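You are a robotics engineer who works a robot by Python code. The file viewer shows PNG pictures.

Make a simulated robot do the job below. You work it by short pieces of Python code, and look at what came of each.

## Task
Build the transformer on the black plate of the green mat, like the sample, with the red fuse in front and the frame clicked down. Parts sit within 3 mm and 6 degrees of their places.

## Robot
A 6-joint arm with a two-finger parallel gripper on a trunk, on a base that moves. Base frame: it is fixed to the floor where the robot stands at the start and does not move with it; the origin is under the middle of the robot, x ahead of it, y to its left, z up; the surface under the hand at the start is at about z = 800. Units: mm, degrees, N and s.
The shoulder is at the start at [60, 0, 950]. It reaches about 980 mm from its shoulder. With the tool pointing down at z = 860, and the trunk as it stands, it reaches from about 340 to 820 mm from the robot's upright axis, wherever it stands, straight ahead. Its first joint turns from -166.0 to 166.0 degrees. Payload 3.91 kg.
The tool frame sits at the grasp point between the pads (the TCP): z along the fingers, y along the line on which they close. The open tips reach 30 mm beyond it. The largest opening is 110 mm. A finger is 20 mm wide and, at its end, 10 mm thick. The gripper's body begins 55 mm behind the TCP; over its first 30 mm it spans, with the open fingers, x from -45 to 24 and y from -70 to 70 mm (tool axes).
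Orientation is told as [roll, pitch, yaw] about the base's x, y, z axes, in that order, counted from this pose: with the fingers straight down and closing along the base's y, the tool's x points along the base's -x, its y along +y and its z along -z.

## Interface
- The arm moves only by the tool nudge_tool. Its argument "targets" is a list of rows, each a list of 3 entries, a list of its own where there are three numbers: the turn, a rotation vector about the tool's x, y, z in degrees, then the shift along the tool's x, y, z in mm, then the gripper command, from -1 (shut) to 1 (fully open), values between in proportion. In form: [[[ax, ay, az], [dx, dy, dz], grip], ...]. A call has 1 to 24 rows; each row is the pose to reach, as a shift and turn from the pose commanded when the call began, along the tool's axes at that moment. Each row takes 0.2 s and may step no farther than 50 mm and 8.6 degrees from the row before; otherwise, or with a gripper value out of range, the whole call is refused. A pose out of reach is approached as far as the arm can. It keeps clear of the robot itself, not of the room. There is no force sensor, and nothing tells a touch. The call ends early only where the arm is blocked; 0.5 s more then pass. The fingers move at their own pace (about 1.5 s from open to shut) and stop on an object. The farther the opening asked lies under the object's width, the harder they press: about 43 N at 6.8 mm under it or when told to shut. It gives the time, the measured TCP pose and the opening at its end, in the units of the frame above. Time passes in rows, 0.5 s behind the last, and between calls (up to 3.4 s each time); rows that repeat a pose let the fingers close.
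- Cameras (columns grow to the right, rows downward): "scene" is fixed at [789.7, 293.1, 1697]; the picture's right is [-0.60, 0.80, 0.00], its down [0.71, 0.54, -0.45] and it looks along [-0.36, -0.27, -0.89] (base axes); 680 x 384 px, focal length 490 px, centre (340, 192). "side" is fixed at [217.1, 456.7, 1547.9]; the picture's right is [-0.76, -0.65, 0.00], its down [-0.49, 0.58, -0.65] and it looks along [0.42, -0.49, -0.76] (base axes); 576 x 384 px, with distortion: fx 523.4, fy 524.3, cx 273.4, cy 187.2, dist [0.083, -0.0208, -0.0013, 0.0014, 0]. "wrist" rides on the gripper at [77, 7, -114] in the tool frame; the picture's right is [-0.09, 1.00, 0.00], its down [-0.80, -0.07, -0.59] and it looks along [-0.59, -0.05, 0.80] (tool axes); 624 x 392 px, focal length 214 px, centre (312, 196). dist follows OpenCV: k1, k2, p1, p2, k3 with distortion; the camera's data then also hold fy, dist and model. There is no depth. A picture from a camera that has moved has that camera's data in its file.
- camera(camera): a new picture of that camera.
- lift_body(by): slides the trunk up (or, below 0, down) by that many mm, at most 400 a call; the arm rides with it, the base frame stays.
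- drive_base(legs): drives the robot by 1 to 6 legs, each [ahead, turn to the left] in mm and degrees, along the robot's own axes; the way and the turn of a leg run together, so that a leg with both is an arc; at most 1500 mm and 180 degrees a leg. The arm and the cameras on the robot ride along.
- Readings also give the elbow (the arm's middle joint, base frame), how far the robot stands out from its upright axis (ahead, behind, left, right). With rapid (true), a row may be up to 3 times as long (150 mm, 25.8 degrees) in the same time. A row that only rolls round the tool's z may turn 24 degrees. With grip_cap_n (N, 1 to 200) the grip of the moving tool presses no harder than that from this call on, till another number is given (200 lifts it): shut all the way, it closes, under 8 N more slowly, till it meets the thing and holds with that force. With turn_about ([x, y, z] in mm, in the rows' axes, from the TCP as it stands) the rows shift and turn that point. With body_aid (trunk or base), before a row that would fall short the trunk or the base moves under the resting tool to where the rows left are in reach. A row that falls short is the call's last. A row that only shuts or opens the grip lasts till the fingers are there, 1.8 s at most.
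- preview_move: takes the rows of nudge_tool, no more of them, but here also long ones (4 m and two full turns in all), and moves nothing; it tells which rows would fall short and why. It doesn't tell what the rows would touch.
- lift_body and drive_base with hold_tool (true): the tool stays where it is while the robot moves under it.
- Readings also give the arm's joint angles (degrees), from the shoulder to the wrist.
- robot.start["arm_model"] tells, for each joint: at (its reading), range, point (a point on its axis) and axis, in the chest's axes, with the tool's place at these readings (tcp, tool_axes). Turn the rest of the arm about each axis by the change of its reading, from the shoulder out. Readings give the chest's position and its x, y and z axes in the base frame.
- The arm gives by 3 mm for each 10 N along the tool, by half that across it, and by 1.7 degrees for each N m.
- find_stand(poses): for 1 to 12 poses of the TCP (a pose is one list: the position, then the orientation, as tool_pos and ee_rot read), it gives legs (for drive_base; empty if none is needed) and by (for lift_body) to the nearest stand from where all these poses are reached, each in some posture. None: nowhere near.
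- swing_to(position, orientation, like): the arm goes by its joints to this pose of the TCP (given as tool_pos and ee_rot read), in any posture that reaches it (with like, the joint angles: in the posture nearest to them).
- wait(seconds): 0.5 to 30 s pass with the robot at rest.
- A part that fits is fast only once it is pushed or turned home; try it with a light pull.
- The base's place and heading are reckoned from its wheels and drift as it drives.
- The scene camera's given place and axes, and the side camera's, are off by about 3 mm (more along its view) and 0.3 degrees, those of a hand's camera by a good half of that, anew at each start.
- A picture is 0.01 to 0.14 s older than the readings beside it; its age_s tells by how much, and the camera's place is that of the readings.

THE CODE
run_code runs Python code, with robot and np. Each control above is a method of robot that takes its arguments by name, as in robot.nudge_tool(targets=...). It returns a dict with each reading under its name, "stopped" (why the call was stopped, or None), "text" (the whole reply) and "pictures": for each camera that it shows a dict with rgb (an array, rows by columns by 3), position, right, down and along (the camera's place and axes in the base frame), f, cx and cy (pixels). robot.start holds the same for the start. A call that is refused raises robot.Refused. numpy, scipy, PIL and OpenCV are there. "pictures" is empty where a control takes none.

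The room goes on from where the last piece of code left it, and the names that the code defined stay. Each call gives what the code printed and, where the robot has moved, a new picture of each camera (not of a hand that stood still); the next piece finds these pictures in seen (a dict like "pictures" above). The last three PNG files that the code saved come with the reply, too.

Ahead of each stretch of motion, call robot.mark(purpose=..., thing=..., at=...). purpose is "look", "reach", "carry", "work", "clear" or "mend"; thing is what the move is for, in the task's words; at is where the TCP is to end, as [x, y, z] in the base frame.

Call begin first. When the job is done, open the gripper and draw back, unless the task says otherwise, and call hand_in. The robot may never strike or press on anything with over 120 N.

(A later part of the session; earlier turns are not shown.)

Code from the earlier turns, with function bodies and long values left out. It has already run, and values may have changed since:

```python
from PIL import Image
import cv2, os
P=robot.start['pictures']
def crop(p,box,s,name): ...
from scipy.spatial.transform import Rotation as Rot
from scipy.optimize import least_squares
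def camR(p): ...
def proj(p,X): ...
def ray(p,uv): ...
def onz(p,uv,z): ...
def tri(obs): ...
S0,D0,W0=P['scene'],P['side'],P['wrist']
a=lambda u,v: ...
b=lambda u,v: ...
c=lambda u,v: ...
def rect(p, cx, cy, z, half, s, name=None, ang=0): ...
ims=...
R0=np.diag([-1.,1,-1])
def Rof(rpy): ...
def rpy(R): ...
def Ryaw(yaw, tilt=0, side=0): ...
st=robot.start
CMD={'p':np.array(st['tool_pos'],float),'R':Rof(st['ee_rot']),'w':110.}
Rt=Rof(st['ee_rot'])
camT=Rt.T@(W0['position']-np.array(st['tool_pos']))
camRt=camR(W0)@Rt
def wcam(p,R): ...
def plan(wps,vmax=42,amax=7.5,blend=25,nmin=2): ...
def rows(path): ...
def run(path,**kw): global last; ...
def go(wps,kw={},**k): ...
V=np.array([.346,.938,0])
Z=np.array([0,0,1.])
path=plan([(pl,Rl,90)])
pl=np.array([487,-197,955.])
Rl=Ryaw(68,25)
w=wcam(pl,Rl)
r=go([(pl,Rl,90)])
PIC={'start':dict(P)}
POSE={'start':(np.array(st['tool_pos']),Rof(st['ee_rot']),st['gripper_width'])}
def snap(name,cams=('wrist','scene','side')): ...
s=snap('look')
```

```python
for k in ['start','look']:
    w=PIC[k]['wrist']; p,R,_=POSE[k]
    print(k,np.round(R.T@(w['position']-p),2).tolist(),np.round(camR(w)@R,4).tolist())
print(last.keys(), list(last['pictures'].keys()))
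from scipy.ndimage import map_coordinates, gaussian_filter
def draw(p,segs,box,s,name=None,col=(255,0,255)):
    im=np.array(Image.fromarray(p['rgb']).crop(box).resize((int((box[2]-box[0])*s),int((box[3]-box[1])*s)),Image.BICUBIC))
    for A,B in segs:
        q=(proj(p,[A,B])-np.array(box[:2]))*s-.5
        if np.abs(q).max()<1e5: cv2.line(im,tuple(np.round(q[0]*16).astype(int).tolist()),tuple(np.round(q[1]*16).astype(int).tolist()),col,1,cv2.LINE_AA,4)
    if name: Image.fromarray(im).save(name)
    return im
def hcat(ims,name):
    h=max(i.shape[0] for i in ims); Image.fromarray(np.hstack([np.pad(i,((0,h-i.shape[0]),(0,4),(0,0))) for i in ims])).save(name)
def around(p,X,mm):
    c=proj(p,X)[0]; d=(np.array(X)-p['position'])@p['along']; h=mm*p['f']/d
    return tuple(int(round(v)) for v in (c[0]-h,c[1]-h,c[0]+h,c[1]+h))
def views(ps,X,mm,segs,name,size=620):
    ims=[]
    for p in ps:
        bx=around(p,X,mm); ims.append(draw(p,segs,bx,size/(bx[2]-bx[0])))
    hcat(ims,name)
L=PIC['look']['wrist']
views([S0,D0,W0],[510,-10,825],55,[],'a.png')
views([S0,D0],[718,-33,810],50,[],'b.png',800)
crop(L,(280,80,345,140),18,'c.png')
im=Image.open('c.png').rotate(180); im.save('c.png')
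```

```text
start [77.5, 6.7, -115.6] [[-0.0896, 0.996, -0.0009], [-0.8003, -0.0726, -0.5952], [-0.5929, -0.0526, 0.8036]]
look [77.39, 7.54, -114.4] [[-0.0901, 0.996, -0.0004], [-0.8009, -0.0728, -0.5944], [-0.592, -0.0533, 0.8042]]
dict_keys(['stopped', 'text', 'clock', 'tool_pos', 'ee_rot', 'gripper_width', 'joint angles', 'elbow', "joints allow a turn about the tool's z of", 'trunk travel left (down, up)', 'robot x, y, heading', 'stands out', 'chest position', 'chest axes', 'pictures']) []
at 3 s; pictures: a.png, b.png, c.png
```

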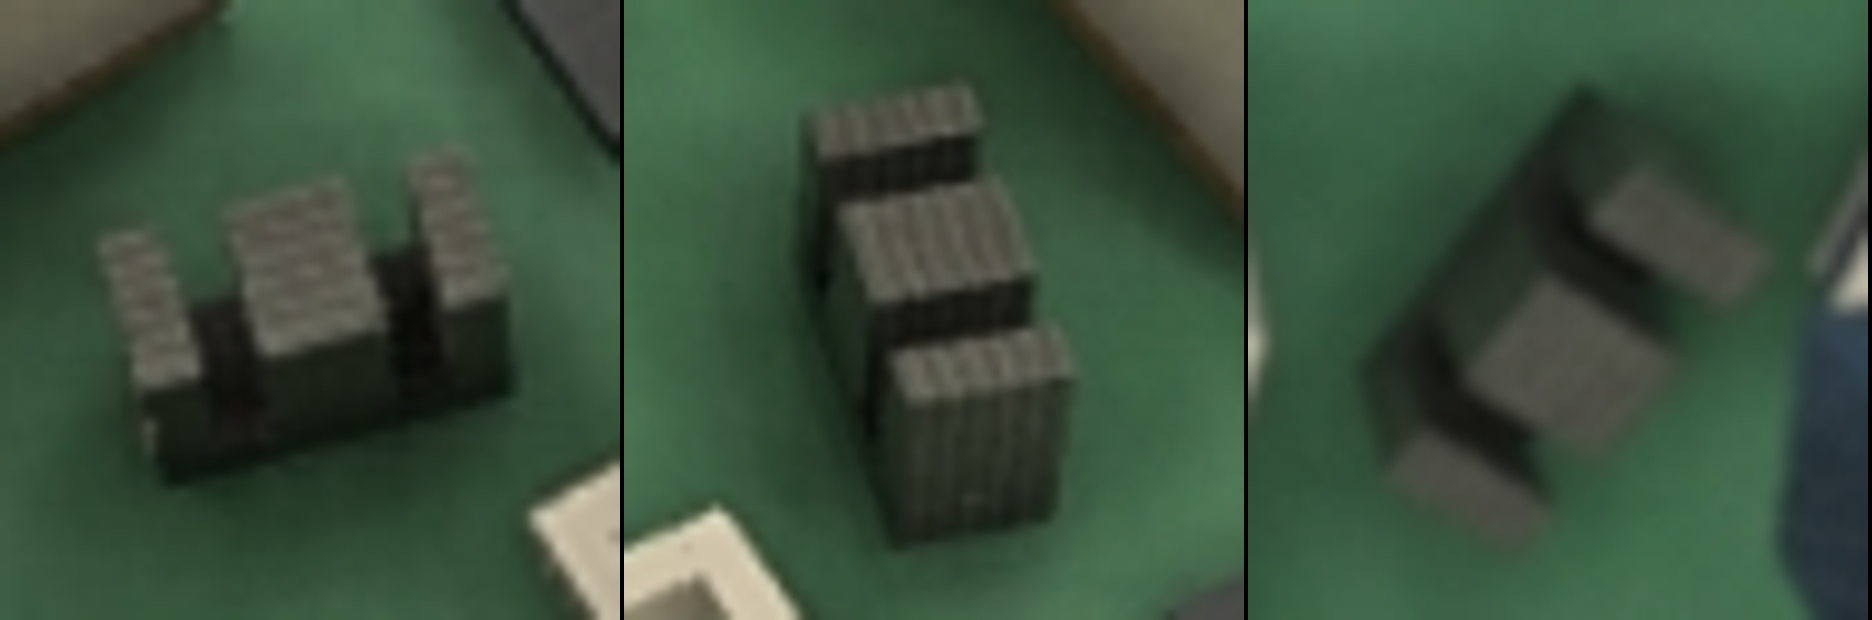

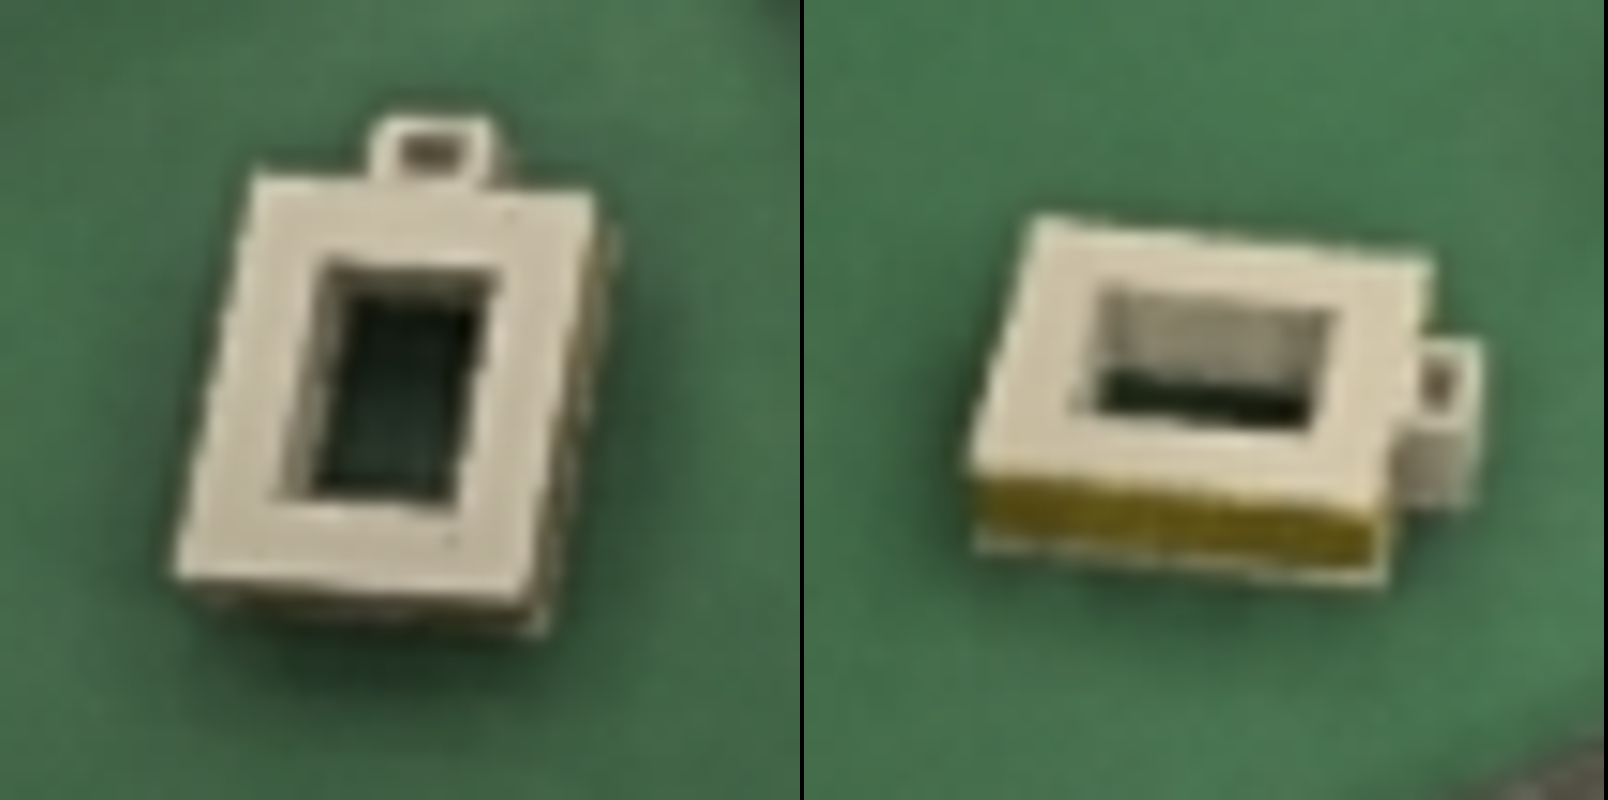

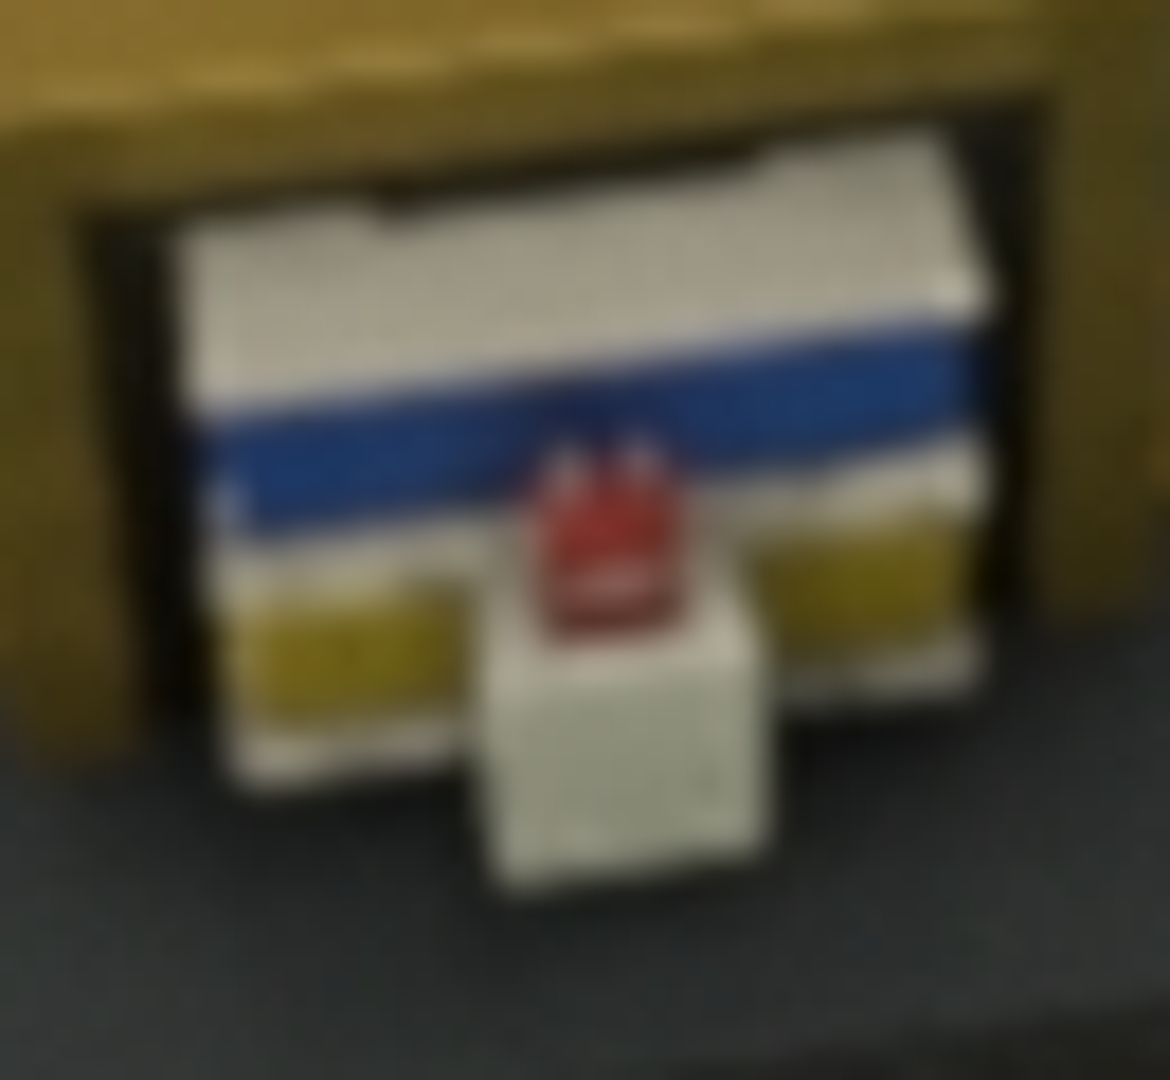

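```python
PR={}; SIG={}
def setp(pre,sig=None,**kw):
    for k,v in kw.items():
        PR[pre+'.'+k]=float(v)
def rectE(x0,x1,y0,y1,z): 
    c=[(x0,y0,z),(x1,y0,z),(x1,y1,z),(x0,y1,z)]; return [(c[i],c[(i+1)%4]) for i in range(4)]
def vertE(x0,x1,y0,y1,z0,z1): return [((x,y,z0),(x,y,z1)) for x in (x0,x1) for y in (y0,y1)]
def ring(X,Y,x,y,z0,z1): return [(-X,-x,-Y,Y,z0,z1),(x,X,-Y,Y,z0,z1),(-X,X,-Y,-y,z0,z1),(-X,X,y,Y,z0,z1)]
# models return (used edges, other edges, boxes); object x = long axis of the core
def m_plate(q):
    X,Y,H,x,y,d=q['pl.L']/2,q['pl.W']/2,q['pl.H'],q['pl.l']/2,q['pl.w']/2,q['pl.d']
    return rectE(-X,X,-Y,Y,H)+rectE(-x,x,-y,y,H), rectE(-X,X,-Y,Y,0)+rectE(-x,x,-y,y,H-d), ring(X,Y,x,y,0,H)+[(-X,X,-Y,Y,0,H-d)]
def m_E(q):
    X,Y,H,o,c_,hb=q['e.L']/2,q['e.T']/2,q['e.H'],q['e.o'],q['e.c']/2,q['e.b']
    use=rectE(-X,-X+o,-Y,Y,H)+rectE(X-o,X,-Y,Y,H)+rectE(-c_,c_,-Y,Y,H)+vertE(-X,X,-Y,Y,0,H)+rectE(-X,X,-Y,Y,0)
    use+=vertE(-X+o,X-o,-Y,Y,hb,H)+vertE(-c_,c_,-Y,Y,hb,H)
    oth=rectE(-X+o,-c_,-Y,Y,hb)+rectE(c_,X-o,-Y,Y,hb)
    return use,oth,[(-X,X,-Y,Y,0,hb),(-X,-X+o,-Y,Y,0,H),(X-o,X,-Y,Y,0,H),(-c_,c_,-Y,Y,0,H)]
def m_blue(q):
    X,Y,H,x,y=q['c.A']/2,q['c.B']/2,q['c.H'],q['c.a']/2,q['c.b']/2
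    return rectE(-X,X,-Y,Y,H)+rectE(-x,x,-y,y,H)+rectE(-x,x,-y,y,0), rectE(-X,X,-Y,Y,0)+rectE(-X,X,-Y,Y,H-1.5), ring(X,Y,x,y,0,H)
def m_yel(q):  # holder on +y
    X,Y,H,x,y=q['c.A']/2,q['c.B']/2,q['c.H'],q['c.a']/2,q['c.b']/2
    h,hd,hz,sx,sy,sc=q['h.w']/2,q['h.d'],q['h.z'],q['h.sx']/2,q['h.sy']/2,q['h.sc']
    use=[((-X,-Y,H),(X,-Y,H)),((X,-Y,H),(X,Y,H)),((-X,-Y,H),(-X,Y,H)),((-X,Y,H),(-h,Y,H)),((h,Y,H),(X,Y,H))]+rectE(-x,x,-y,y,H)+rectE(-x,x,-y,y,0)
    use+=[((-h,Y,hz),(-h,hd,hz)),((h,Y,hz),(h,hd,hz)),((-h,hd,hz),(h,hd,hz))]+rectE(-sx,sx,sc-sy,sc+sy,hz)
    return use, rectE(-X,X,-Y,Y,0)+rectE(-X,X,-Y,Y,H-1.5)+rectE(-h,h,Y,hd,0), ring(X,Y,x,y,0,H)+[(-h,h,Y-1,hd,0,hz)]
def m_I(q):
    X,Y,H=q['i.L']/2,q['i.T']/2,q['i.H']
    return rectE(-X,X,-Y,Y,H)+rectE(-X,X,-Y,Y,0)+vertE(-X,X,-Y,Y,0,H),[],[(-X,X,-Y,Y,0,H)]
def m_frame(q):
    X,Y,H,fx,fy,ft,lw,lt=q['f.L']/2,q['f.T']/2,q['f.H'],q['f.fx'],q['f.fy'],q['f.ft'],q['f.lw'],q['f.lt']
    use=rectE(-X,X,-Y,Y,H)+vertE(-X,X,-Y,Y,0,H)
    for s_ in (-1,1): use+=[((s_*X,-fy,ft),(s_*fx,-fy,ft)),((s_*X,fy,ft),(s_*fx,fy,ft)),((s_*fx,-fy,ft),(s_*fx,fy,ft))]
    use+=vertE(-X+lw,X-lw,-Y,Y,0,H-lt)+[((-X+lw,s_*Y,H-lt),(X-lw,s_*Y,H-lt)) for s_ in (-1,1)]
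    bx=[(-X,X,-Y,Y,H-2,H),(-X,-X+2,-Y,Y,0,H),(X-2,X,-Y,Y,0,H),(X,fx,-fy,fy,0,ft),(-fx,-X,-fy,fy,0,ft)]
    for y0,y1 in ((-Y,-Y+2),(Y-2,Y)): bx+=[(-X,X,y0,y1,H-lt,H),(-X,-X+lw,y0,y1,0,H),(X-lw,X,y0,y1,0,H)]
    return use,[],bx
def m_block(q):
    X,Y,H=q['k.L']/2,q['k.W']/2,q['k.H']
    return rectE(-X,X,-Y,Y,H),rectE(-X,X,-Y,Y,0),[(-X,X,-Y,Y,0,H)]
def m_card(q):
    X,H=q['cd.L']/2,q['cd.H']
    return [],[],[(-X,X,-2,2,0,H)]
setp('pl',L=118.5,W=83,H=10,l=66,w=30,d=3)
setp('e',L=65,T=29,H=43,o=10,c=20,b=10)
setp('c',A=43,B=52,H=16,a=22,b=31); setp('h',w=15,d=35,z=16,sx=8.5,sy=5,sc=30)
setp('i',L=65,T=29,H=10); setp('f',L=70,T=34,H=53,fx=51,fy=9,ft=2,lw=7,lt=6); setp('k',L=32,W=26,H=14); setp('cd',L=131,H=125)
PR['mat.z']=800.
OBJ={}
def addobj(n,model,x,y,yaw,z=0,rx=0,ry=0):
    OBJ[n]=model; setp(n,x=x,y=y,z=z,yaw=yaw,rx=rx,ry=ry)
addobj('plate',m_plate,385.7,-33.7,69.8); addobj('E0',m_E,510.7,-9.9,-37.6); addobj('blue0',m_blue,499.4,71.9,69.5)
addobj('yel0',m_yel,718.1,-33.3,122.7); addobj('I0',m_I,631.3,-13,72); addobj('frame0',m_frame,675,-163.3,7.5)
addobj('block',m_block,367.5,100,70); addobj('card',m_card,523.6,-92.7,-19.3)
def oT(q,n):
    return Rot.from_euler('xyz',[q[n+'.rx'],q[n+'.ry'],q[n+'.yaw']],degrees=True).as_matrix(), np.array([q[n+'.x'],q[n+'.y'],q[n+'.z']+q['mat.z']])
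for cn in ('scene','side','wrist'): setp('cam_'+cn,tx=0,ty=0,tz=0,ax=0,ay=0,az=0)
def cam(q,pic,cn):
    p=dict(PIC[pic][cn]); M=camR(p); u_,_,vt=np.linalg.svd(M); M=u_@vt
    pre='cam_'+cn; t=np.array([q[pre+'.t'+k] for k in 'xyz']); a_=np.array([q[pre+'.a'+k] for k in 'xyz'])
    pre='n_'+pic
    if cn=='wrist' and pre+'.tx' in q:
        t=t+[q[pre+'.t'+k] for k in 'xyz']; a_=a_+[q[pre+'.a'+k] for k in 'xyz']
    p['position']=np.array(p['position'])+t@M; M=Rot.from_rotvec(np.radians(a_)).as_matrix().T@M
    p['right'],p['down'],p['along']=M; return p
def wedges(q,n,which=0):
    R,t=oT(q,n); e=np.array(OBJ[n](q)[which],float).reshape(-1,2,3); return e@R.T+t
def occl(o,X,R,t,boxes,sh=.2):
    ol=(o-t)@R; d=(X-o)@R; hit=np.zeros(len(X),bool); d=np.where(np.abs(d)<1e-9,1e-9,d)
    for b_ in boxes:
        lo=np.array(b_[0::2])+sh; hi=np.array(b_[1::2])-sh
        t0=(lo-ol)/d; t1=(hi-ol)/d; tn=np.minimum(t0,t1).max(1); tf=np.maximum(t0,t1).min(1)
        hit|=(tn<tf)&(tn<1)&(tf>0)
    return hit
def gboxes(w,m=2.):
    h=w/2
    return [(-10-m,10+m,h-m+1,h+11+m,-55,30+m),(-10-m,10+m,-h-11-m,-h+m-1,-55,30+m),(-12-m,12+m,h,h+22+m,-55,8),(-12-m,12+m,-h-22-m,-h,-55,8),(-48,27,-85,85,-100,-53)]
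def collect(pic,cn,targets,others=(),rng=2.0,minsep=2.3,thr=4,skip=None):
    p=cam(PR,pic,cn); o=p['position']; img=p['rgb'].astype(float); H_,W_=img.shape[:2]
    S=[]
    for n in list(targets)+list(others):
        for wh in (0,1):
            for i,(A,B) in enumerate(wedges(PR,n,wh)):
                if min((A-o)@p['along'],(B-o)@p['along'])<20: continue
                qa,qb=proj(p,[A,B]); l=np.linalg.norm(qb-qa)
                if l<1: continue
                m=max(2,int(l)); ts=(np.arange(m)+.5)/m
                d=(qb-qa)/l
                for t_ in ts: S.append((n,wh,i,t_,A+(B-A)*t_,d,min(t_,1-t_)*l))
    X=np.array([s_[4] for s_ in S]); hid=np.zeros(len(X),bool)
    for n in list(targets)+list(others): hid|=occl(o,X,*oT(PR,n),OBJ[n](PR)[2])
    tp,tR,tw=POSE[pic]; hid|=occl(o,X,tR,tp,gboxes(tw),0)
    uv=proj(p,X); hid|=(uv[:,0]<4)|(uv[:,1]<4)|(uv[:,0]>W_-4)|(uv[:,1]>H_-4)
    idx=np.where(~hid)[0]; key=np.array([hash(S[i][:3]) for i in idx]); out=[]
    ss=np.arange(-rng-1,rng+1.01,.25)
    for k,i in enumerate(idx):
        n,wh,e,t_,_,d,de=S[i]
        if wh or n not in targets or de<1.5: continue
        if skip and skip(n,e): continue
        if ((np.linalg.norm(uv[idx]-uv[i],axis=1)<minsep)&(key!=key[k])).any(): continue
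        nn=np.array([-d[1],d[0]]); pts_=uv[i]+ss[:,None,None]*nn+np.array([-.7,0,.7])[None,:,None]*d-.5
        pr=np.stack([map_coordinates(img[...,c_],[pts_[...,1],pts_[...,0]],order=1).mean(1) for c_ in range(3)],1)
        g=np.linalg.norm(pr[4:]-pr[:-4],axis=1); sg=ss[2:-2]; g=gaussian_filter(g,1.,mode='nearest')
        j=np.argmax(g*np.exp(-.5*(sg/(1.5*rng))**2))
        while 0<j<len(g)-1 and max(g[j-1],g[j+1])>g[j]: j+=1 if g[j+1]>g[j-1] else -1
        if j<2 or j>len(g)-3 or g[j]<thr: continue
        off=sg[j]+.25*.5*(g[j-1]-g[j+1])/(g[j-1]-2*g[j]+g[j+1]-1e-9)
        out.append((n,e,t_,uv[i]+off*nn,nn,g[j]))
    res={}
    for n in targets:
        oo=[x for x in out if x[0]==n]
        if oo: res[(pic,cn,n)]=dict(e=np.array([x[1] for x in oo]),t=np.array([x[2] for x in oo]),uv=np.array([x[3] for x in oo]),n=np.array([x[4] for x in oo]),g=np.array([x[5] for x in oo]))
    return res
def resid1(q,k,o,cc=None,ec=None):
    p=cc[k[:2]] if cc else cam(q,k[0],k[1]); E_=(ec[k[2]] if ec else wedges(q,k[2]))[o['e']]
    X=E_[:,0]+(E_[:,1]-E_[:,0])*o['t'][:,None]
    return ((proj(p,X)-o['uv'])*o['n']).sum(1)
def solve(OBS,free,pri={},extra=None,verbose=True):
    x0=np.array([PR[k] for k in free])
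    def f(x):
        q=dict(PR); q.update(zip(free,x))
        cc={k:cam(q,*k) for k in {k[:2] for k in OBS}}; ec={n:wedges(q,n) for n in {k[2] for k in OBS}}
        r=[]
        for k,o in OBS.items():
            e=resid1(q,k,o,cc,ec)/.25; e=np.sign(e)*np.sqrt(2*np.log1p(e*e/2))
            r.append(e*np.minimum(1,o['g']/15)*.4)
        r.append(np.array([(q[k]-pri[k][0])/pri[k][1] if k in pri else (q[k]-x0[i])/8 for i,k in enumerate(free)]))
        if extra: r.append(np.array(extra(q)))
        return np.concatenate(r)
    s_=least_squares(f,x0,diff_step=None,max_nfev=15,x_scale=1.)
    PR.update(zip(free,s_.x)); sd=np.sqrt(np.diag(np.linalg.inv(s_.jac.T@s_.jac)))
    if verbose:
        cur=None; line=''
        for k,v,d in zip(free,s_.x,sd):
            a_,b_=k.split('.')
            if a_!=cur: line+='\n'+a_+': '; cur=a_
            line+=f'{b_}={v:.2f}({d:.2f}) '
        print(line)
    return s_
def keys(n,ks): return [n+'.'+k for k in ks.split()]
def show(pc,objs,X,mm,name,size=620,OBS=None,others=()):
    ims=[]
    for pic,cn in pc:
        p=cam(PR,pic,cn); bx=around(p,X,mm); s_=size/(bx[2]-bx[0]); segs=[]
        for n in objs:
            for A,B in wedges(PR,n):
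                ts=np.linspace(0,1,21); Xs=A+(B-A)*ts[:,None]; h=np.zeros(21,bool)
                for m in list(objs)+list(others): h|=occl(p['position'],Xs,*oT(PR,m),OBJ[m](PR)[2])
                segs+=[(Xs[i],Xs[i+1]) for i in range(20) if not(h[i] or h[i+1])]
        im=draw(p,segs,bx,s_)
        if OBS:
            for k,o in OBS.items():
                if k[:2]==(pic,cn):
                    for u_ in o['uv']: cv2.circle(im,tuple(np.round((u_-bx[:2])*s_-.5).astype(int).tolist()),1,(0,255,255),-1)
        ims.append(im)
    hcat(ims,name)
CAMPRI={}
for cn,f_ in (('scene',1),('side',1),('wrist',.6)):
    for k in 'xyz': CAMPRI[f'cam_{cn}.t{k}']=(0,2.5*f_*(1.6 if k=='z' else 1)); CAMPRI[f'cam_{cn}.a{k}']=(0,.25*f_)
allo=['plate','E0','blue0','yel0','I0','frame0','block']
free=list(CAMPRI)+['mat.z']+sum([keys(n,'x y yaw') for n in allo],[])+keys('pl','L W H l w')+keys('e','L T H o c')+keys('c','A B H a b')+keys('h','w d')+keys('i','L T H')+keys('f','L T H fx fy lw lt')+keys('k','L W H')
pri=dict(CAMPRI); pri['mat.z']=(800,2)
for it in range(3):
    OBS={}
    for pc in [('start','scene'),('start','side'),('start','wrist'),('look','wrist')]:
        tg=allo if pc[0]=='start' else ['plate','frame0','block']
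        if pc==('start','wrist'): tg=['plate','E0','blue0','I0','block']
        OBS.update(collect(*pc,tg,['card'],rng=2 if it<2 else 1.25))
    solve(OBS,free,pri,verbose=it==2)
pcs=[('start','scene'),('start','side'),('start','wrist')]
show(pcs,['plate'],[386,-34,805],80,'a.png',OBS=OBS)
show(pcs,['E0','blue0'],[505,25,815],90,'b.png',OBS=OBS)
show(pcs[:2]+[('look','wrist')],['frame0'],[675,-163,830],70,'c.png',OBS=OBS)
```

```text
cam_scene: tx=-0.89(2.00) ax=0.09(0.11) ty=1.09(1.95) ay=0.06(0.11) tz=-2.60(2.54) az=0.22(0.12) 
cam_side: tx=0.49(1.66) ax=0.11(0.10) ty=1.36(1.83) ay=0.07(0.11) tz=1.12(2.36) az=0.21(0.11) 
cam_wrist: tx=-0.54(0.72) ax=0.22(0.09) ty=-0.11(0.99) ay=-0.00(0.10) tz=-1.21(1.09) az=-0.21(0.09) 
mat: z=799.78(1.26) 
plate: x=384.73(0.55) y=-34.37(0.50) yaw=69.50(0.14) 
E0: x=510.23(0.40) y=-11.08(0.51) yaw=-36.75(0.45) 
blue0: x=498.81(0.42) y=71.42(0.63) yaw=68.29(0.55) 
yel0: x=718.29(0.65) y=-35.90(0.74) yaw=122.23(0.79) 
I0: x=631.24(0.55) y=-13.31(0.86) yaw=71.15(0.43) 
frame0: x=674.40(0.63) y=-165.34(0.69) yaw=7.56(0.38) 
block: x=367.43(0.63) y=100.17(0.71) yaw=69.49(0.81) 
pl: L=120.05(0.39) W=84.50(0.28) H=11.34(0.41) l=68.49(0.60) w=31.58(0.59) 
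e: L=66.33(0.43) T=30.46(0.32) H=43.32(0.41) o=11.35(0.29) c=22.40(0.44) 
c: A=43.57(0.39) B=51.50(0.48) H=15.94(0.36) a=21.98(0.25) b=30.18(0.43) 
h: w=14.98(8.00) d=35.00(8.00) 
i: L=67.19(1.48) T=31.13(0.43) H=10.42(0.41) 
f: L=71.67(0.36) T=33.99(0.32) H=52.88(0.47) fx=51.38(0.47) fy=9.99(0.27) lw=7.49(0.32) lt=0.10(8.00) 
k: L=32.36(0.30) W=24.22(0.34) H=11.44(0.46)
at 3 s; pictures: a.png, b.png, c.png
```

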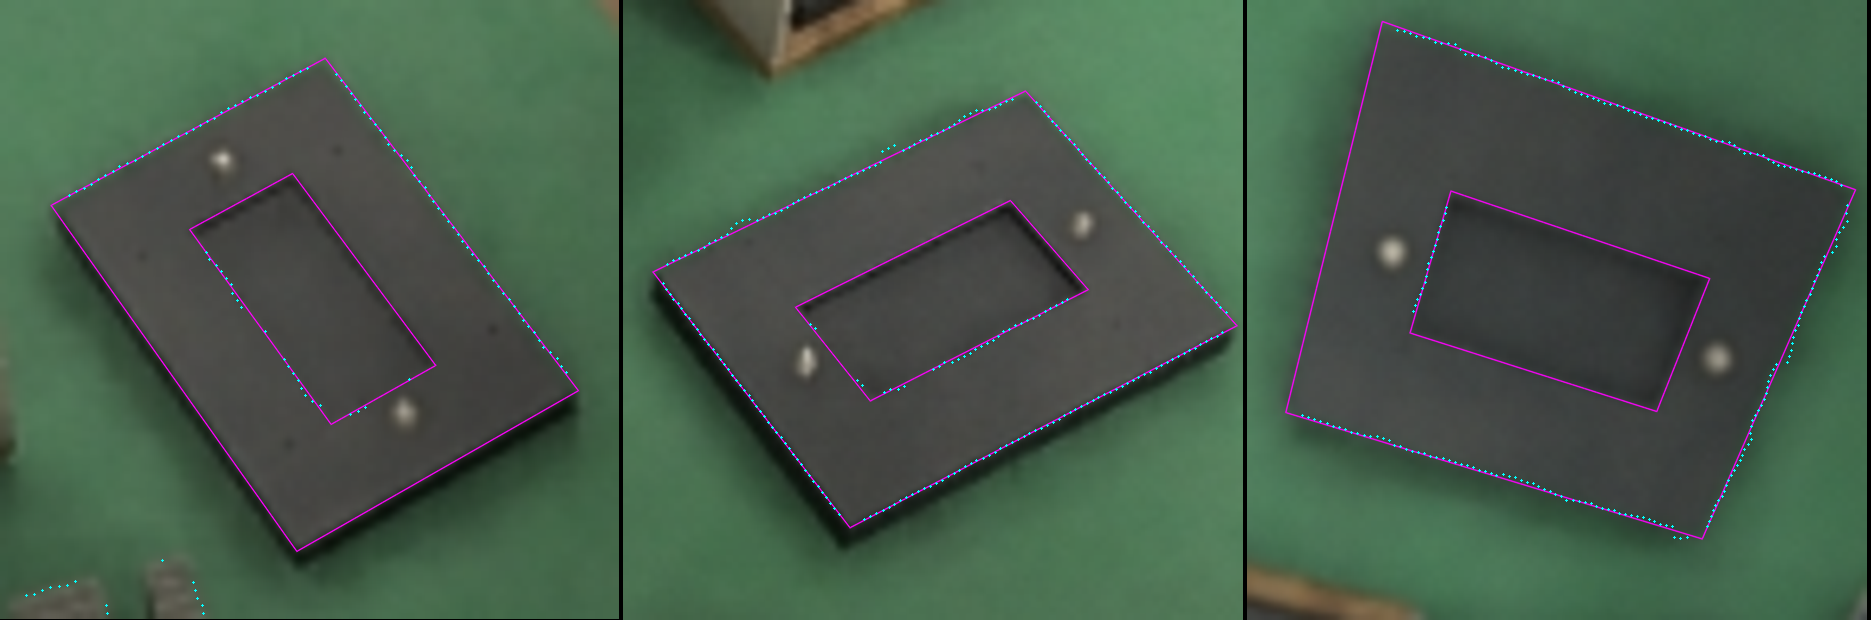

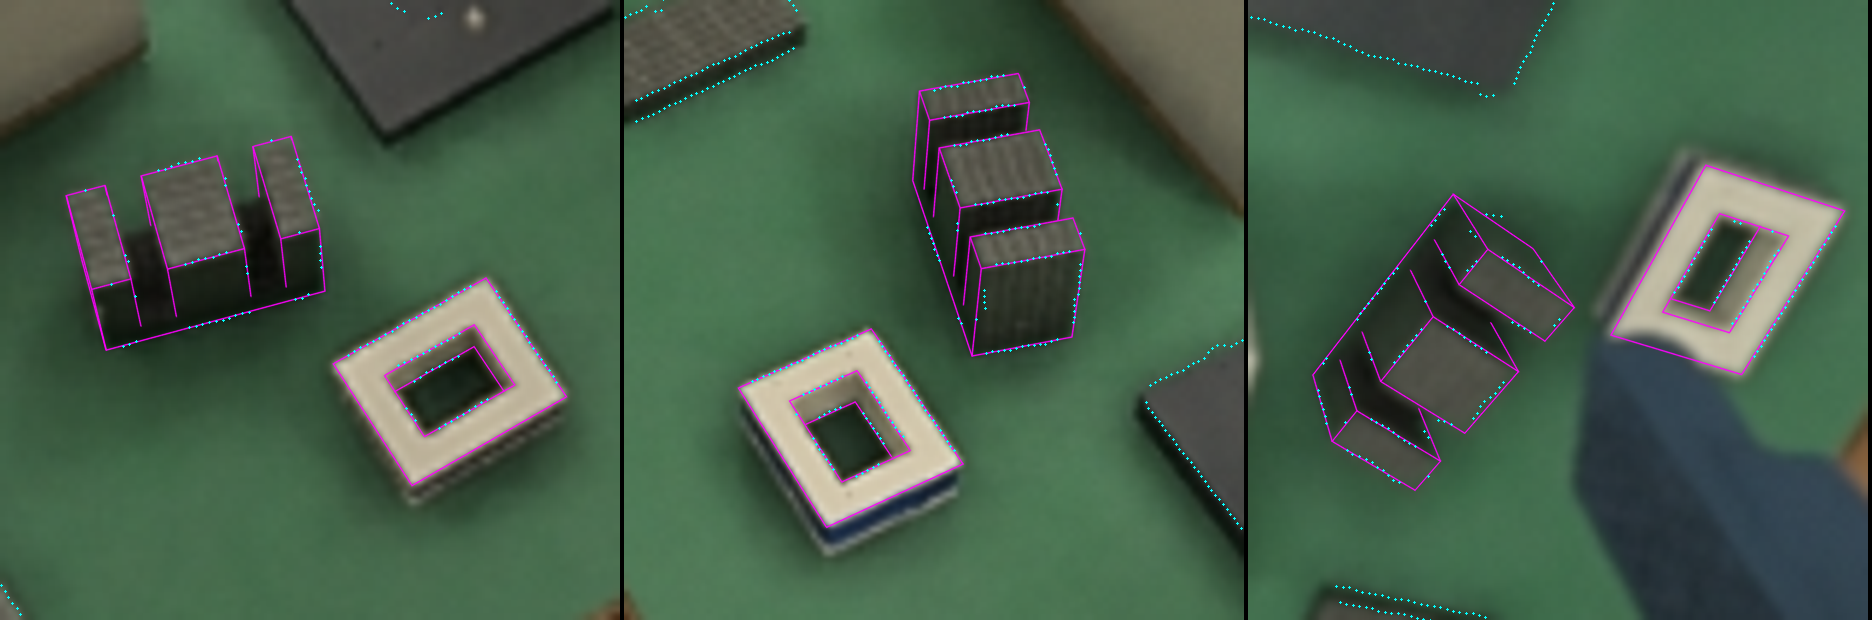

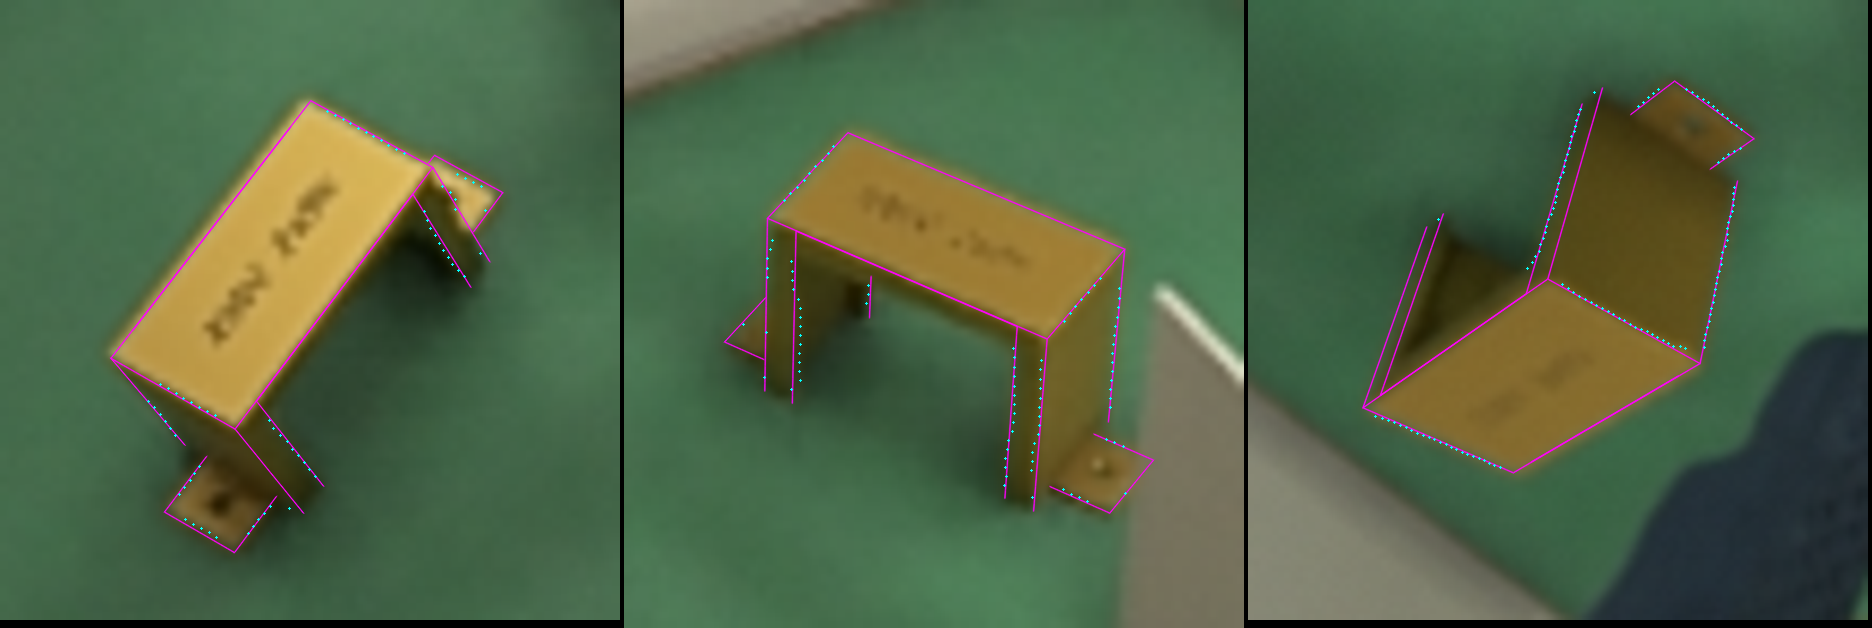

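```python
PR['f.lt']=6.5
Rg=Ryaw(PR['E0.yaw']+90)
e=np.array([PR['E0.x'],PR['E0.y'],0])
robot.mark(purpose='reach',thing='E core',at=(e+850*Z).tolist())
path=plan([([496,-150,992],Ryaw(64,16),None),(e+[-3,-8,992],Rg,84),(e+888*Z,Rg,84)],blend=40)
for p,R,w_ in path: print(p,rpy(R),round(w_), round(p@V-95,1))
print(robot.preview_move(targets=rows(path))['text'])
r=run(path)
s=snap('preE')
def camcheck(k):
    w=PIC[k]['wrist']; p,R,_=POSE[k]
    print(k,'vs read',np.round(R.T@(w['position']-p),2).tolist(),'vs cmd',np.round(CMD['R'].T@(w['position']-CMD['p']),2).tolist(),np.round(camR(w)@CMD['R'],4).tolist())
camcheck('preE')
show([('preE','wrist')],['E0'],e+825*Z,60,'a.png',900)
```

```text
[ 489.6 -183.6  965.6] [  0.1 -22.4  66.8] 90 -97.8
[ 494.5 -155.   984.2] [  0.1 -17.3  64.4] 90 -69.3
[ 498.7 -118.2  991.8] [  0.3 -12.1  61.3] 89 -33.3
[502.  -80.3 992. ] [ 0.4 -7.5 58.2] 87 3.3
[505.3 -42.7 989.9] [ 0.2 -2.9 55.2] 85 39.8
[508.  -17.9 963.6] [ 0.  -0.1 53.3] 84 63.9
[509.1 -14.  925.9] [ 0.   0.  53.3] 84 68.0
[509.9 -12.1 900.6] [ 0.   0.  53.3] 84 70.1
[510.2 -11.1 888. ] [ 0.   0.  53.3] 84 71.1
every row is in reach
cmd [510.2 -11.1 888. ] [ 0.   0.  53.3] | is [509.5, -10.1, 887.3] [0.0, 0.1, 53.2] w 84.6 t 5.5
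preE vs read [78.89, 6.2, -113.36] vs cmd [78.34, 7.45, -112.8] [[-0.0862, 0.9962, -0.0001], [-0.8037, -0.0697, -0.5908], [-0.5886, -0.0509, 0.8069]]
at 5 s; pictures: scene, wrist, side, a.png
```

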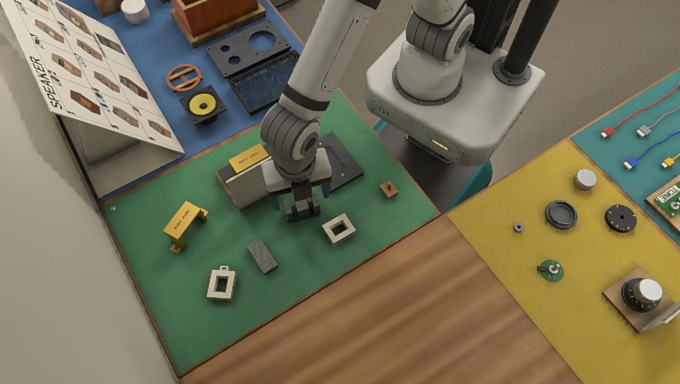

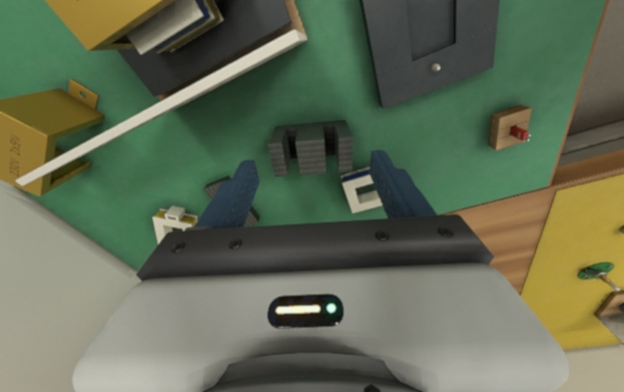

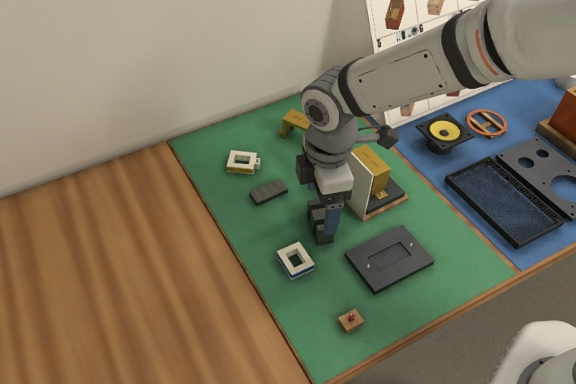

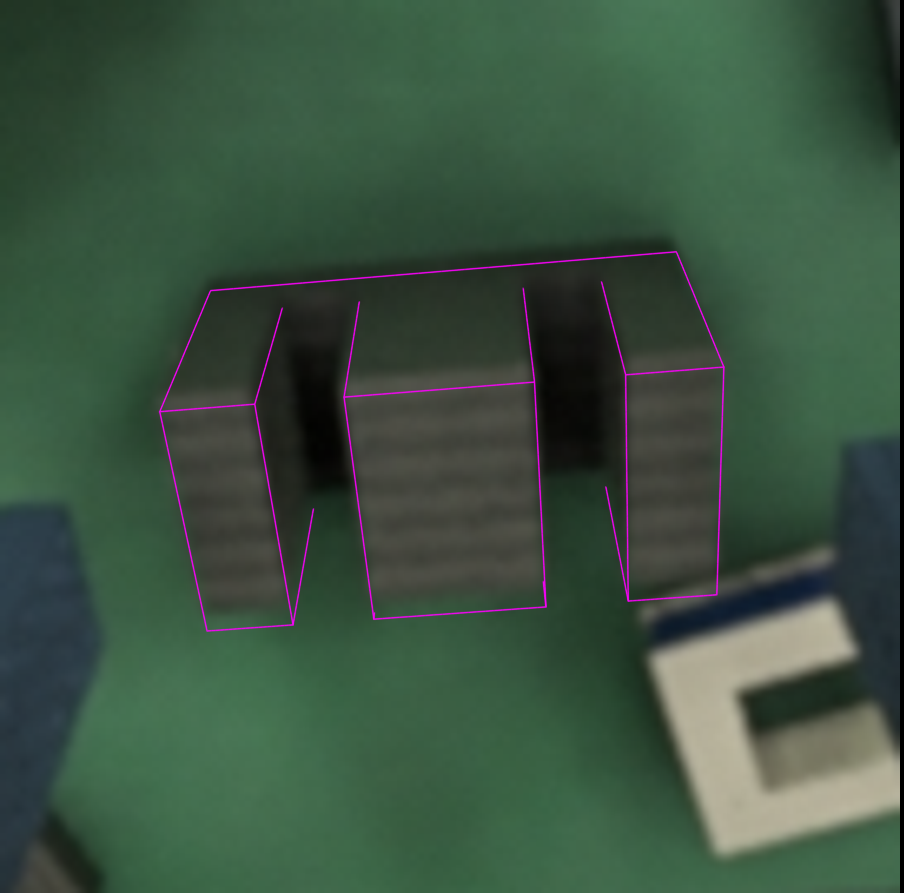

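```python
w1=seen['wrist']; w2=PIC['preE']['wrist']
print(w1['position'],w2['position'],np.round(camR(w1)-camR(w2),4).tolist(), np.abs(w1['rgb'].astype(float)-w2['rgb']).mean())
q=robot.camera(camera='wrist'); print(q['text']); print(np.round(q['pictures']['wrist']['position'],2).tolist())
print(last['text'])
def addnoise(pic,st_=.6,sa=.15):
    setp('n_'+pic,tx=0,ty=0,tz=0,ax=0,ay=0,az=0)
    for k in 'xyz': NPRI[f'n_{pic}.t{k}']=(0,st_); NPRI[f'n_{pic}.a{k}']=(0,sa)
NPRI={}
for k in ('start','look','preE'): addnoise(k)
VIEWS={('start','scene'):allo,('start','side'):allo,('start','wrist'):['plate','E0','blue0','I0','block'],('look','wrist'):['plate','frame0','block'],('preE','wrist'):['plate','E0','block','frame0','blue0']}
DIMS=keys('pl','L W H l w')+keys('e','L T H o c')+keys('c','A B H a b')+keys('i','L T H')+keys('f','L T H fx fy lw')+keys('k','L W H')
def BA(rngs=(3.5,2,1.25),extra_free=[],extra=None,objs=None):
    global OBS
    free=list(CAMPRI)+list(NPRI)+['mat.z']+sum([keys(n,'x y yaw') for n in allo],[])+DIMS+extra_free
    pri={**CAMPRI,**NPRI,'mat.z':(800,2)}
    for it,rg in enumerate(rngs):
        OBS={}
        for pc,tg in VIEWS.items(): OBS.update(collect(*pc,tg,['card'],rng=rg if pc[1]=='wrist' else min(rg,1.5)))
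        solve(OBS,free,pri,extra=extra,verbose=it==len(rngs)-1)
BA()
show([('preE','wrist')],['E0'],e+825*Z,60,'a.png',900,OBS=OBS)
show([('preE','wrist')],['plate','block'],[400,30,810],80,'b.png',900,OBS=OBS)
views([PIC['preE']['wrist']],[368,100,820],22,[],'c.png',800)
```

```text
[ 457.4  -69.4 1000.8] [ 457.4  -69.4 1000.8] [[0.0, 0.0, 0.0], [0.0, 0.0, 0.0], [0.0, 0.0, 0.0]] 1.5732832395778824
taken
[457.4, -69.4, 1000.8]
clock: 5.5
tool_pos: [509.5, -10.1, 887.3]
ee_rot: [0.0, 0.1, 53.2]
gripper_width: 84.6
joint angles: [1.3, 17.5, 0.0, 116.2, -0.2, 46.5, -54.4]
elbow: [216.8, -1.7, 1319.0]
joints allow a turn about the tool's z of: [220.0, -110.0]
trunk travel left (down, up): [-375.0, 235.0]
robot x, y, heading: [-1.8, -1.4, -0.1]
stands out: [569.0, 260.0, 263.0, 263.0]
chest position: [0.6, -0.3, 949.8]
chest axes: [[1.0, 0.0, -0.0001], [0.0, 1.0, 0.0001], [0.0001, -0.0001, 1.0]]

cam_scene: tx=-1.03(1.93) ax=0.19(0.11) ty=1.19(1.87) ay=0.08(0.11) tz=0.21(2.37) az=0.08(0.11) 
cam_side: tx=1.47(1.68) ax=0.03(0.09) ty=0.15(1.65) ay=0.08(0.10) tz=2.77(2.08) az=0.09(0.11) 
cam_wrist: tx=0.26(0.85) ax=0.19(0.09) ty=0.83(0.92) ay=-0.03(0.10) tz=-1.48(1.14) az=-0.13(0.10) 
n_start: tx=-0.07(0.56) ax=0.17(0.10) ty=-0.25(0.54) ay=-0.06(0.11) tz=0.10(0.52) az=-0.20(0.10) 
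n_look: tx=-0.04(0.52) ax=0.08(0.10) ty=-0.17(0.50) ay=0.03(0.10) tz=-0.32(0.51) az=-0.01(0.09) 
n_preE: tx=0.15(0.47) ax=-0.06(0.10) ty=0.56(0.48) ay=-0.01(0.09) tz=0.13(0.49) az=0.08(0.08) 
mat: z=801.03(1.14) 
plate: x=383.94(0.89) y=-34.81(0.82) yaw=69.56(0.12) 
E0: x=509.20(0.88) y=-11.27(0.80) yaw=-36.53(0.18) 
blue0: x=497.59(0.90) y=70.77(0.84) yaw=68.31(0.53) 
yel0: x=716.41(1.11) y=-35.51(0.95) yaw=122.39(0.79) 
I0: x=629.57(1.04) y=-13.36(1.13) yaw=71.28(0.42) 
frame0: x=673.15(1.07) y=-165.35(0.95) yaw=7.71(0.14) 
block: x=366.60(0.92) y=99.33(0.88) yaw=69.36(0.46) 
pl: L=119.68(0.33) W=84.16(0.22) H=11.48(0.31) l=68.00(0.61) w=30.82(0.16) 
e: L=65.94(0.26) T=30.22(0.17) H=43.23(0.26) o=11.01(0.12) c=22.55(0.17) 
c: A=43.43(0.36) B=51.39(0.44) H=15.71(0.25) a=21.81(0.20) b=30.14(0.39) 
i: L=66.58(1.65) T=31.01(0.44) H=10.31(0.39) 
f: L=71.13(0.26) T=34.38(0.13) H=52.33(0.19) fx=51.54(0.23) fy=10.03(0.09) lw=7.30(0.17) 
k: L=32.14(0.18) W=24.28(0.15) H=11.70(0.32)
at 5 s; pictures: a.png, b.png, c.png
```

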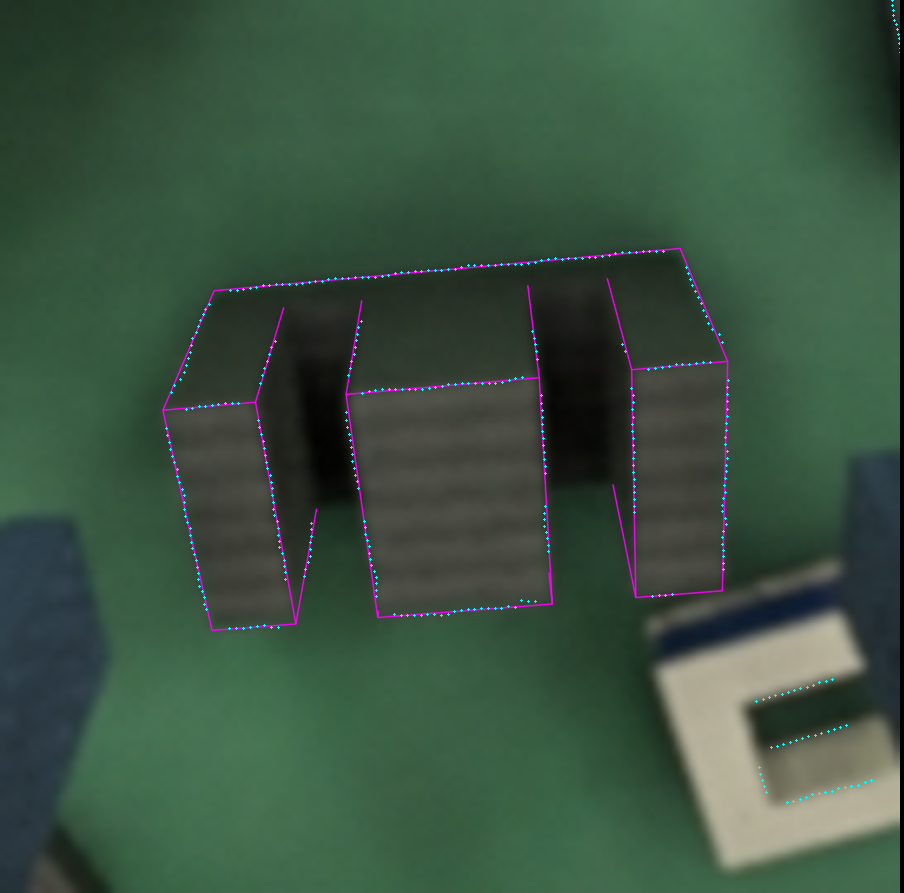

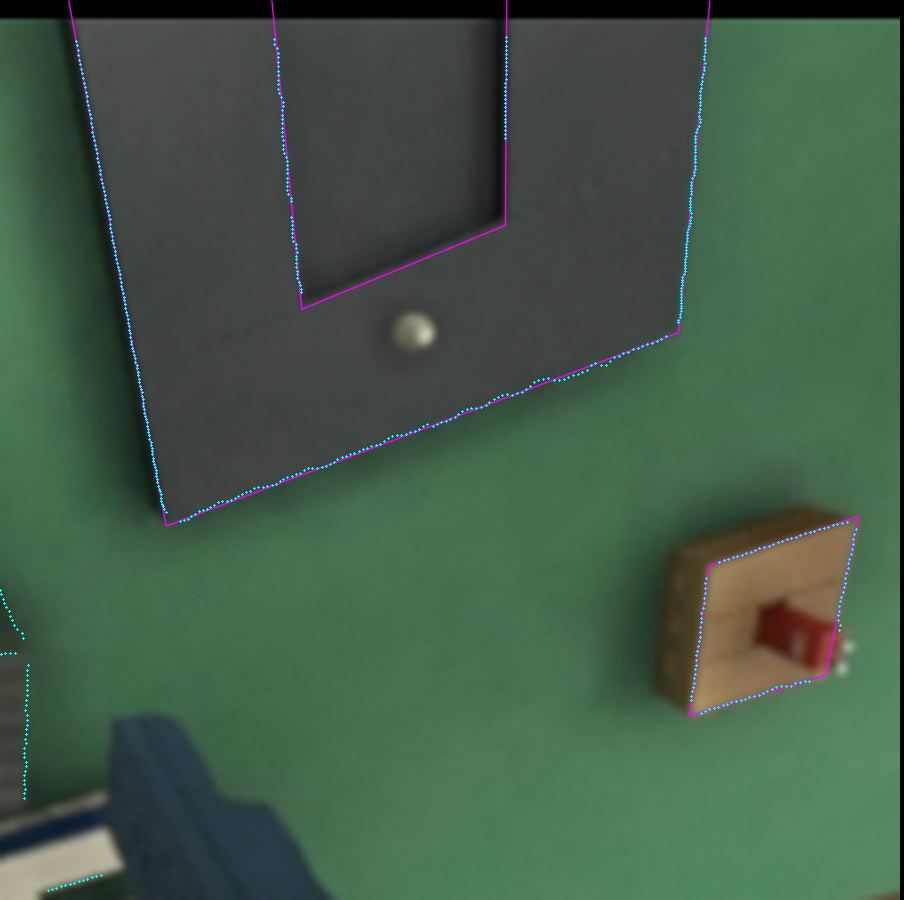

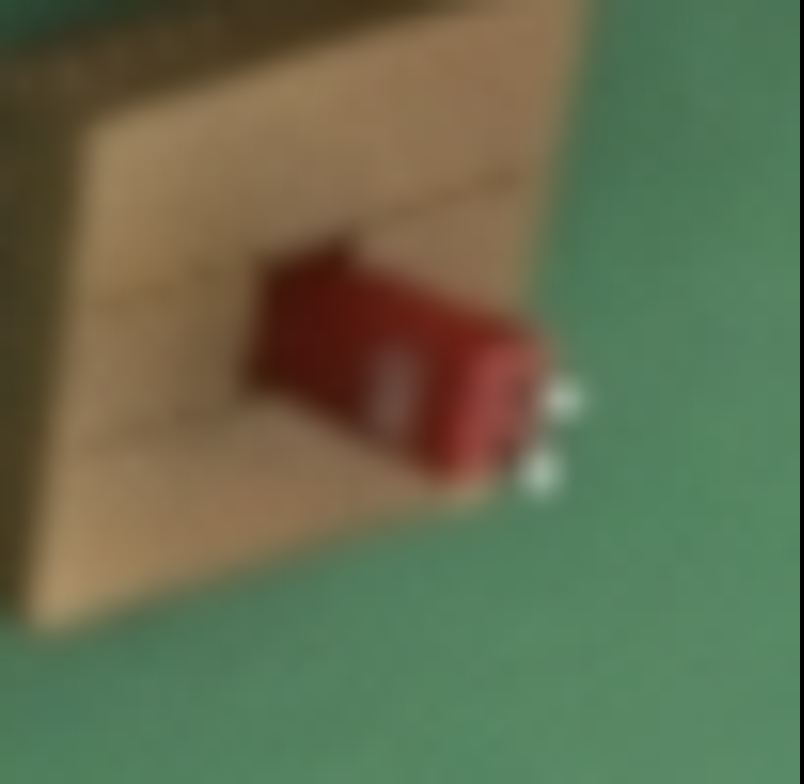

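```python
A_,B_=np.array([461,-71.5,0]),np.array([584.5,-115,0])
CARD=np.array([A_+(B_-A_)*t+z*Z for t in np.linspace(0,1,20) for z in np.linspace(805,926,15)])
def clear(path,pts=CARD,held=None):
    out=[]
    for p,R,w_ in path:
        q=(pts-p)@R; h=w_/2
        bx=[(-10,10,h,h+10,-55,30),(-10,10,-h-10,-h,-55,30),(-12,12,h,h+20,-55,8),(-12,12,-h-20,-h,-55,8),(-45,24,-70,70,-85,-55),(-55,45,-85,85,-130,-85),(55,105,-25,40,-140,-95)]+([held] if held else [])
        out.append(min(np.linalg.norm(np.maximum(0,np.maximum(np.array(b_[0::2])-q,q-np.array(b_[1::2]))),axis=1).min() for b_ in bx))
    return np.round(out)
def xy(n): return np.array([PR[n+'.x'],PR[n+'.y'],0])
e=xy('E0'); Rg=Ryaw(PR['E0.yaw']+90)
robot.mark(purpose='reach',thing='E core',at=(e+851*Z).tolist())
path=plan([(e+851*Z,Rg,80)],vmax=20); print(clear(path))
path+= [(e+851*Z,Rg,55)]
r=run(path)
s=snap('gripE'); camcheck('gripE')
show([('gripE','wrist')],['E0'],e+825*Z,60,'a.png',900)
```

```text
[31. 26. 16. 11.]
cmd [509.2 -11.3 851. ] [ 0.   0.  53.5] | is [509.8, -10.7, 850.0] [-0.1, -0.1, 53.3] w 65.7 t 7.2
gripE vs read [77.04, 7.21, -114.55] vs cmd [76.4, 7.5, -113.4] [[-0.0908, 0.9959, 0.0005], [-0.8, -0.0726, -0.5955], [-0.5931, -0.0544, 0.8033]]
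at 7 s; pictures: scene, wrist, side, a.png
```

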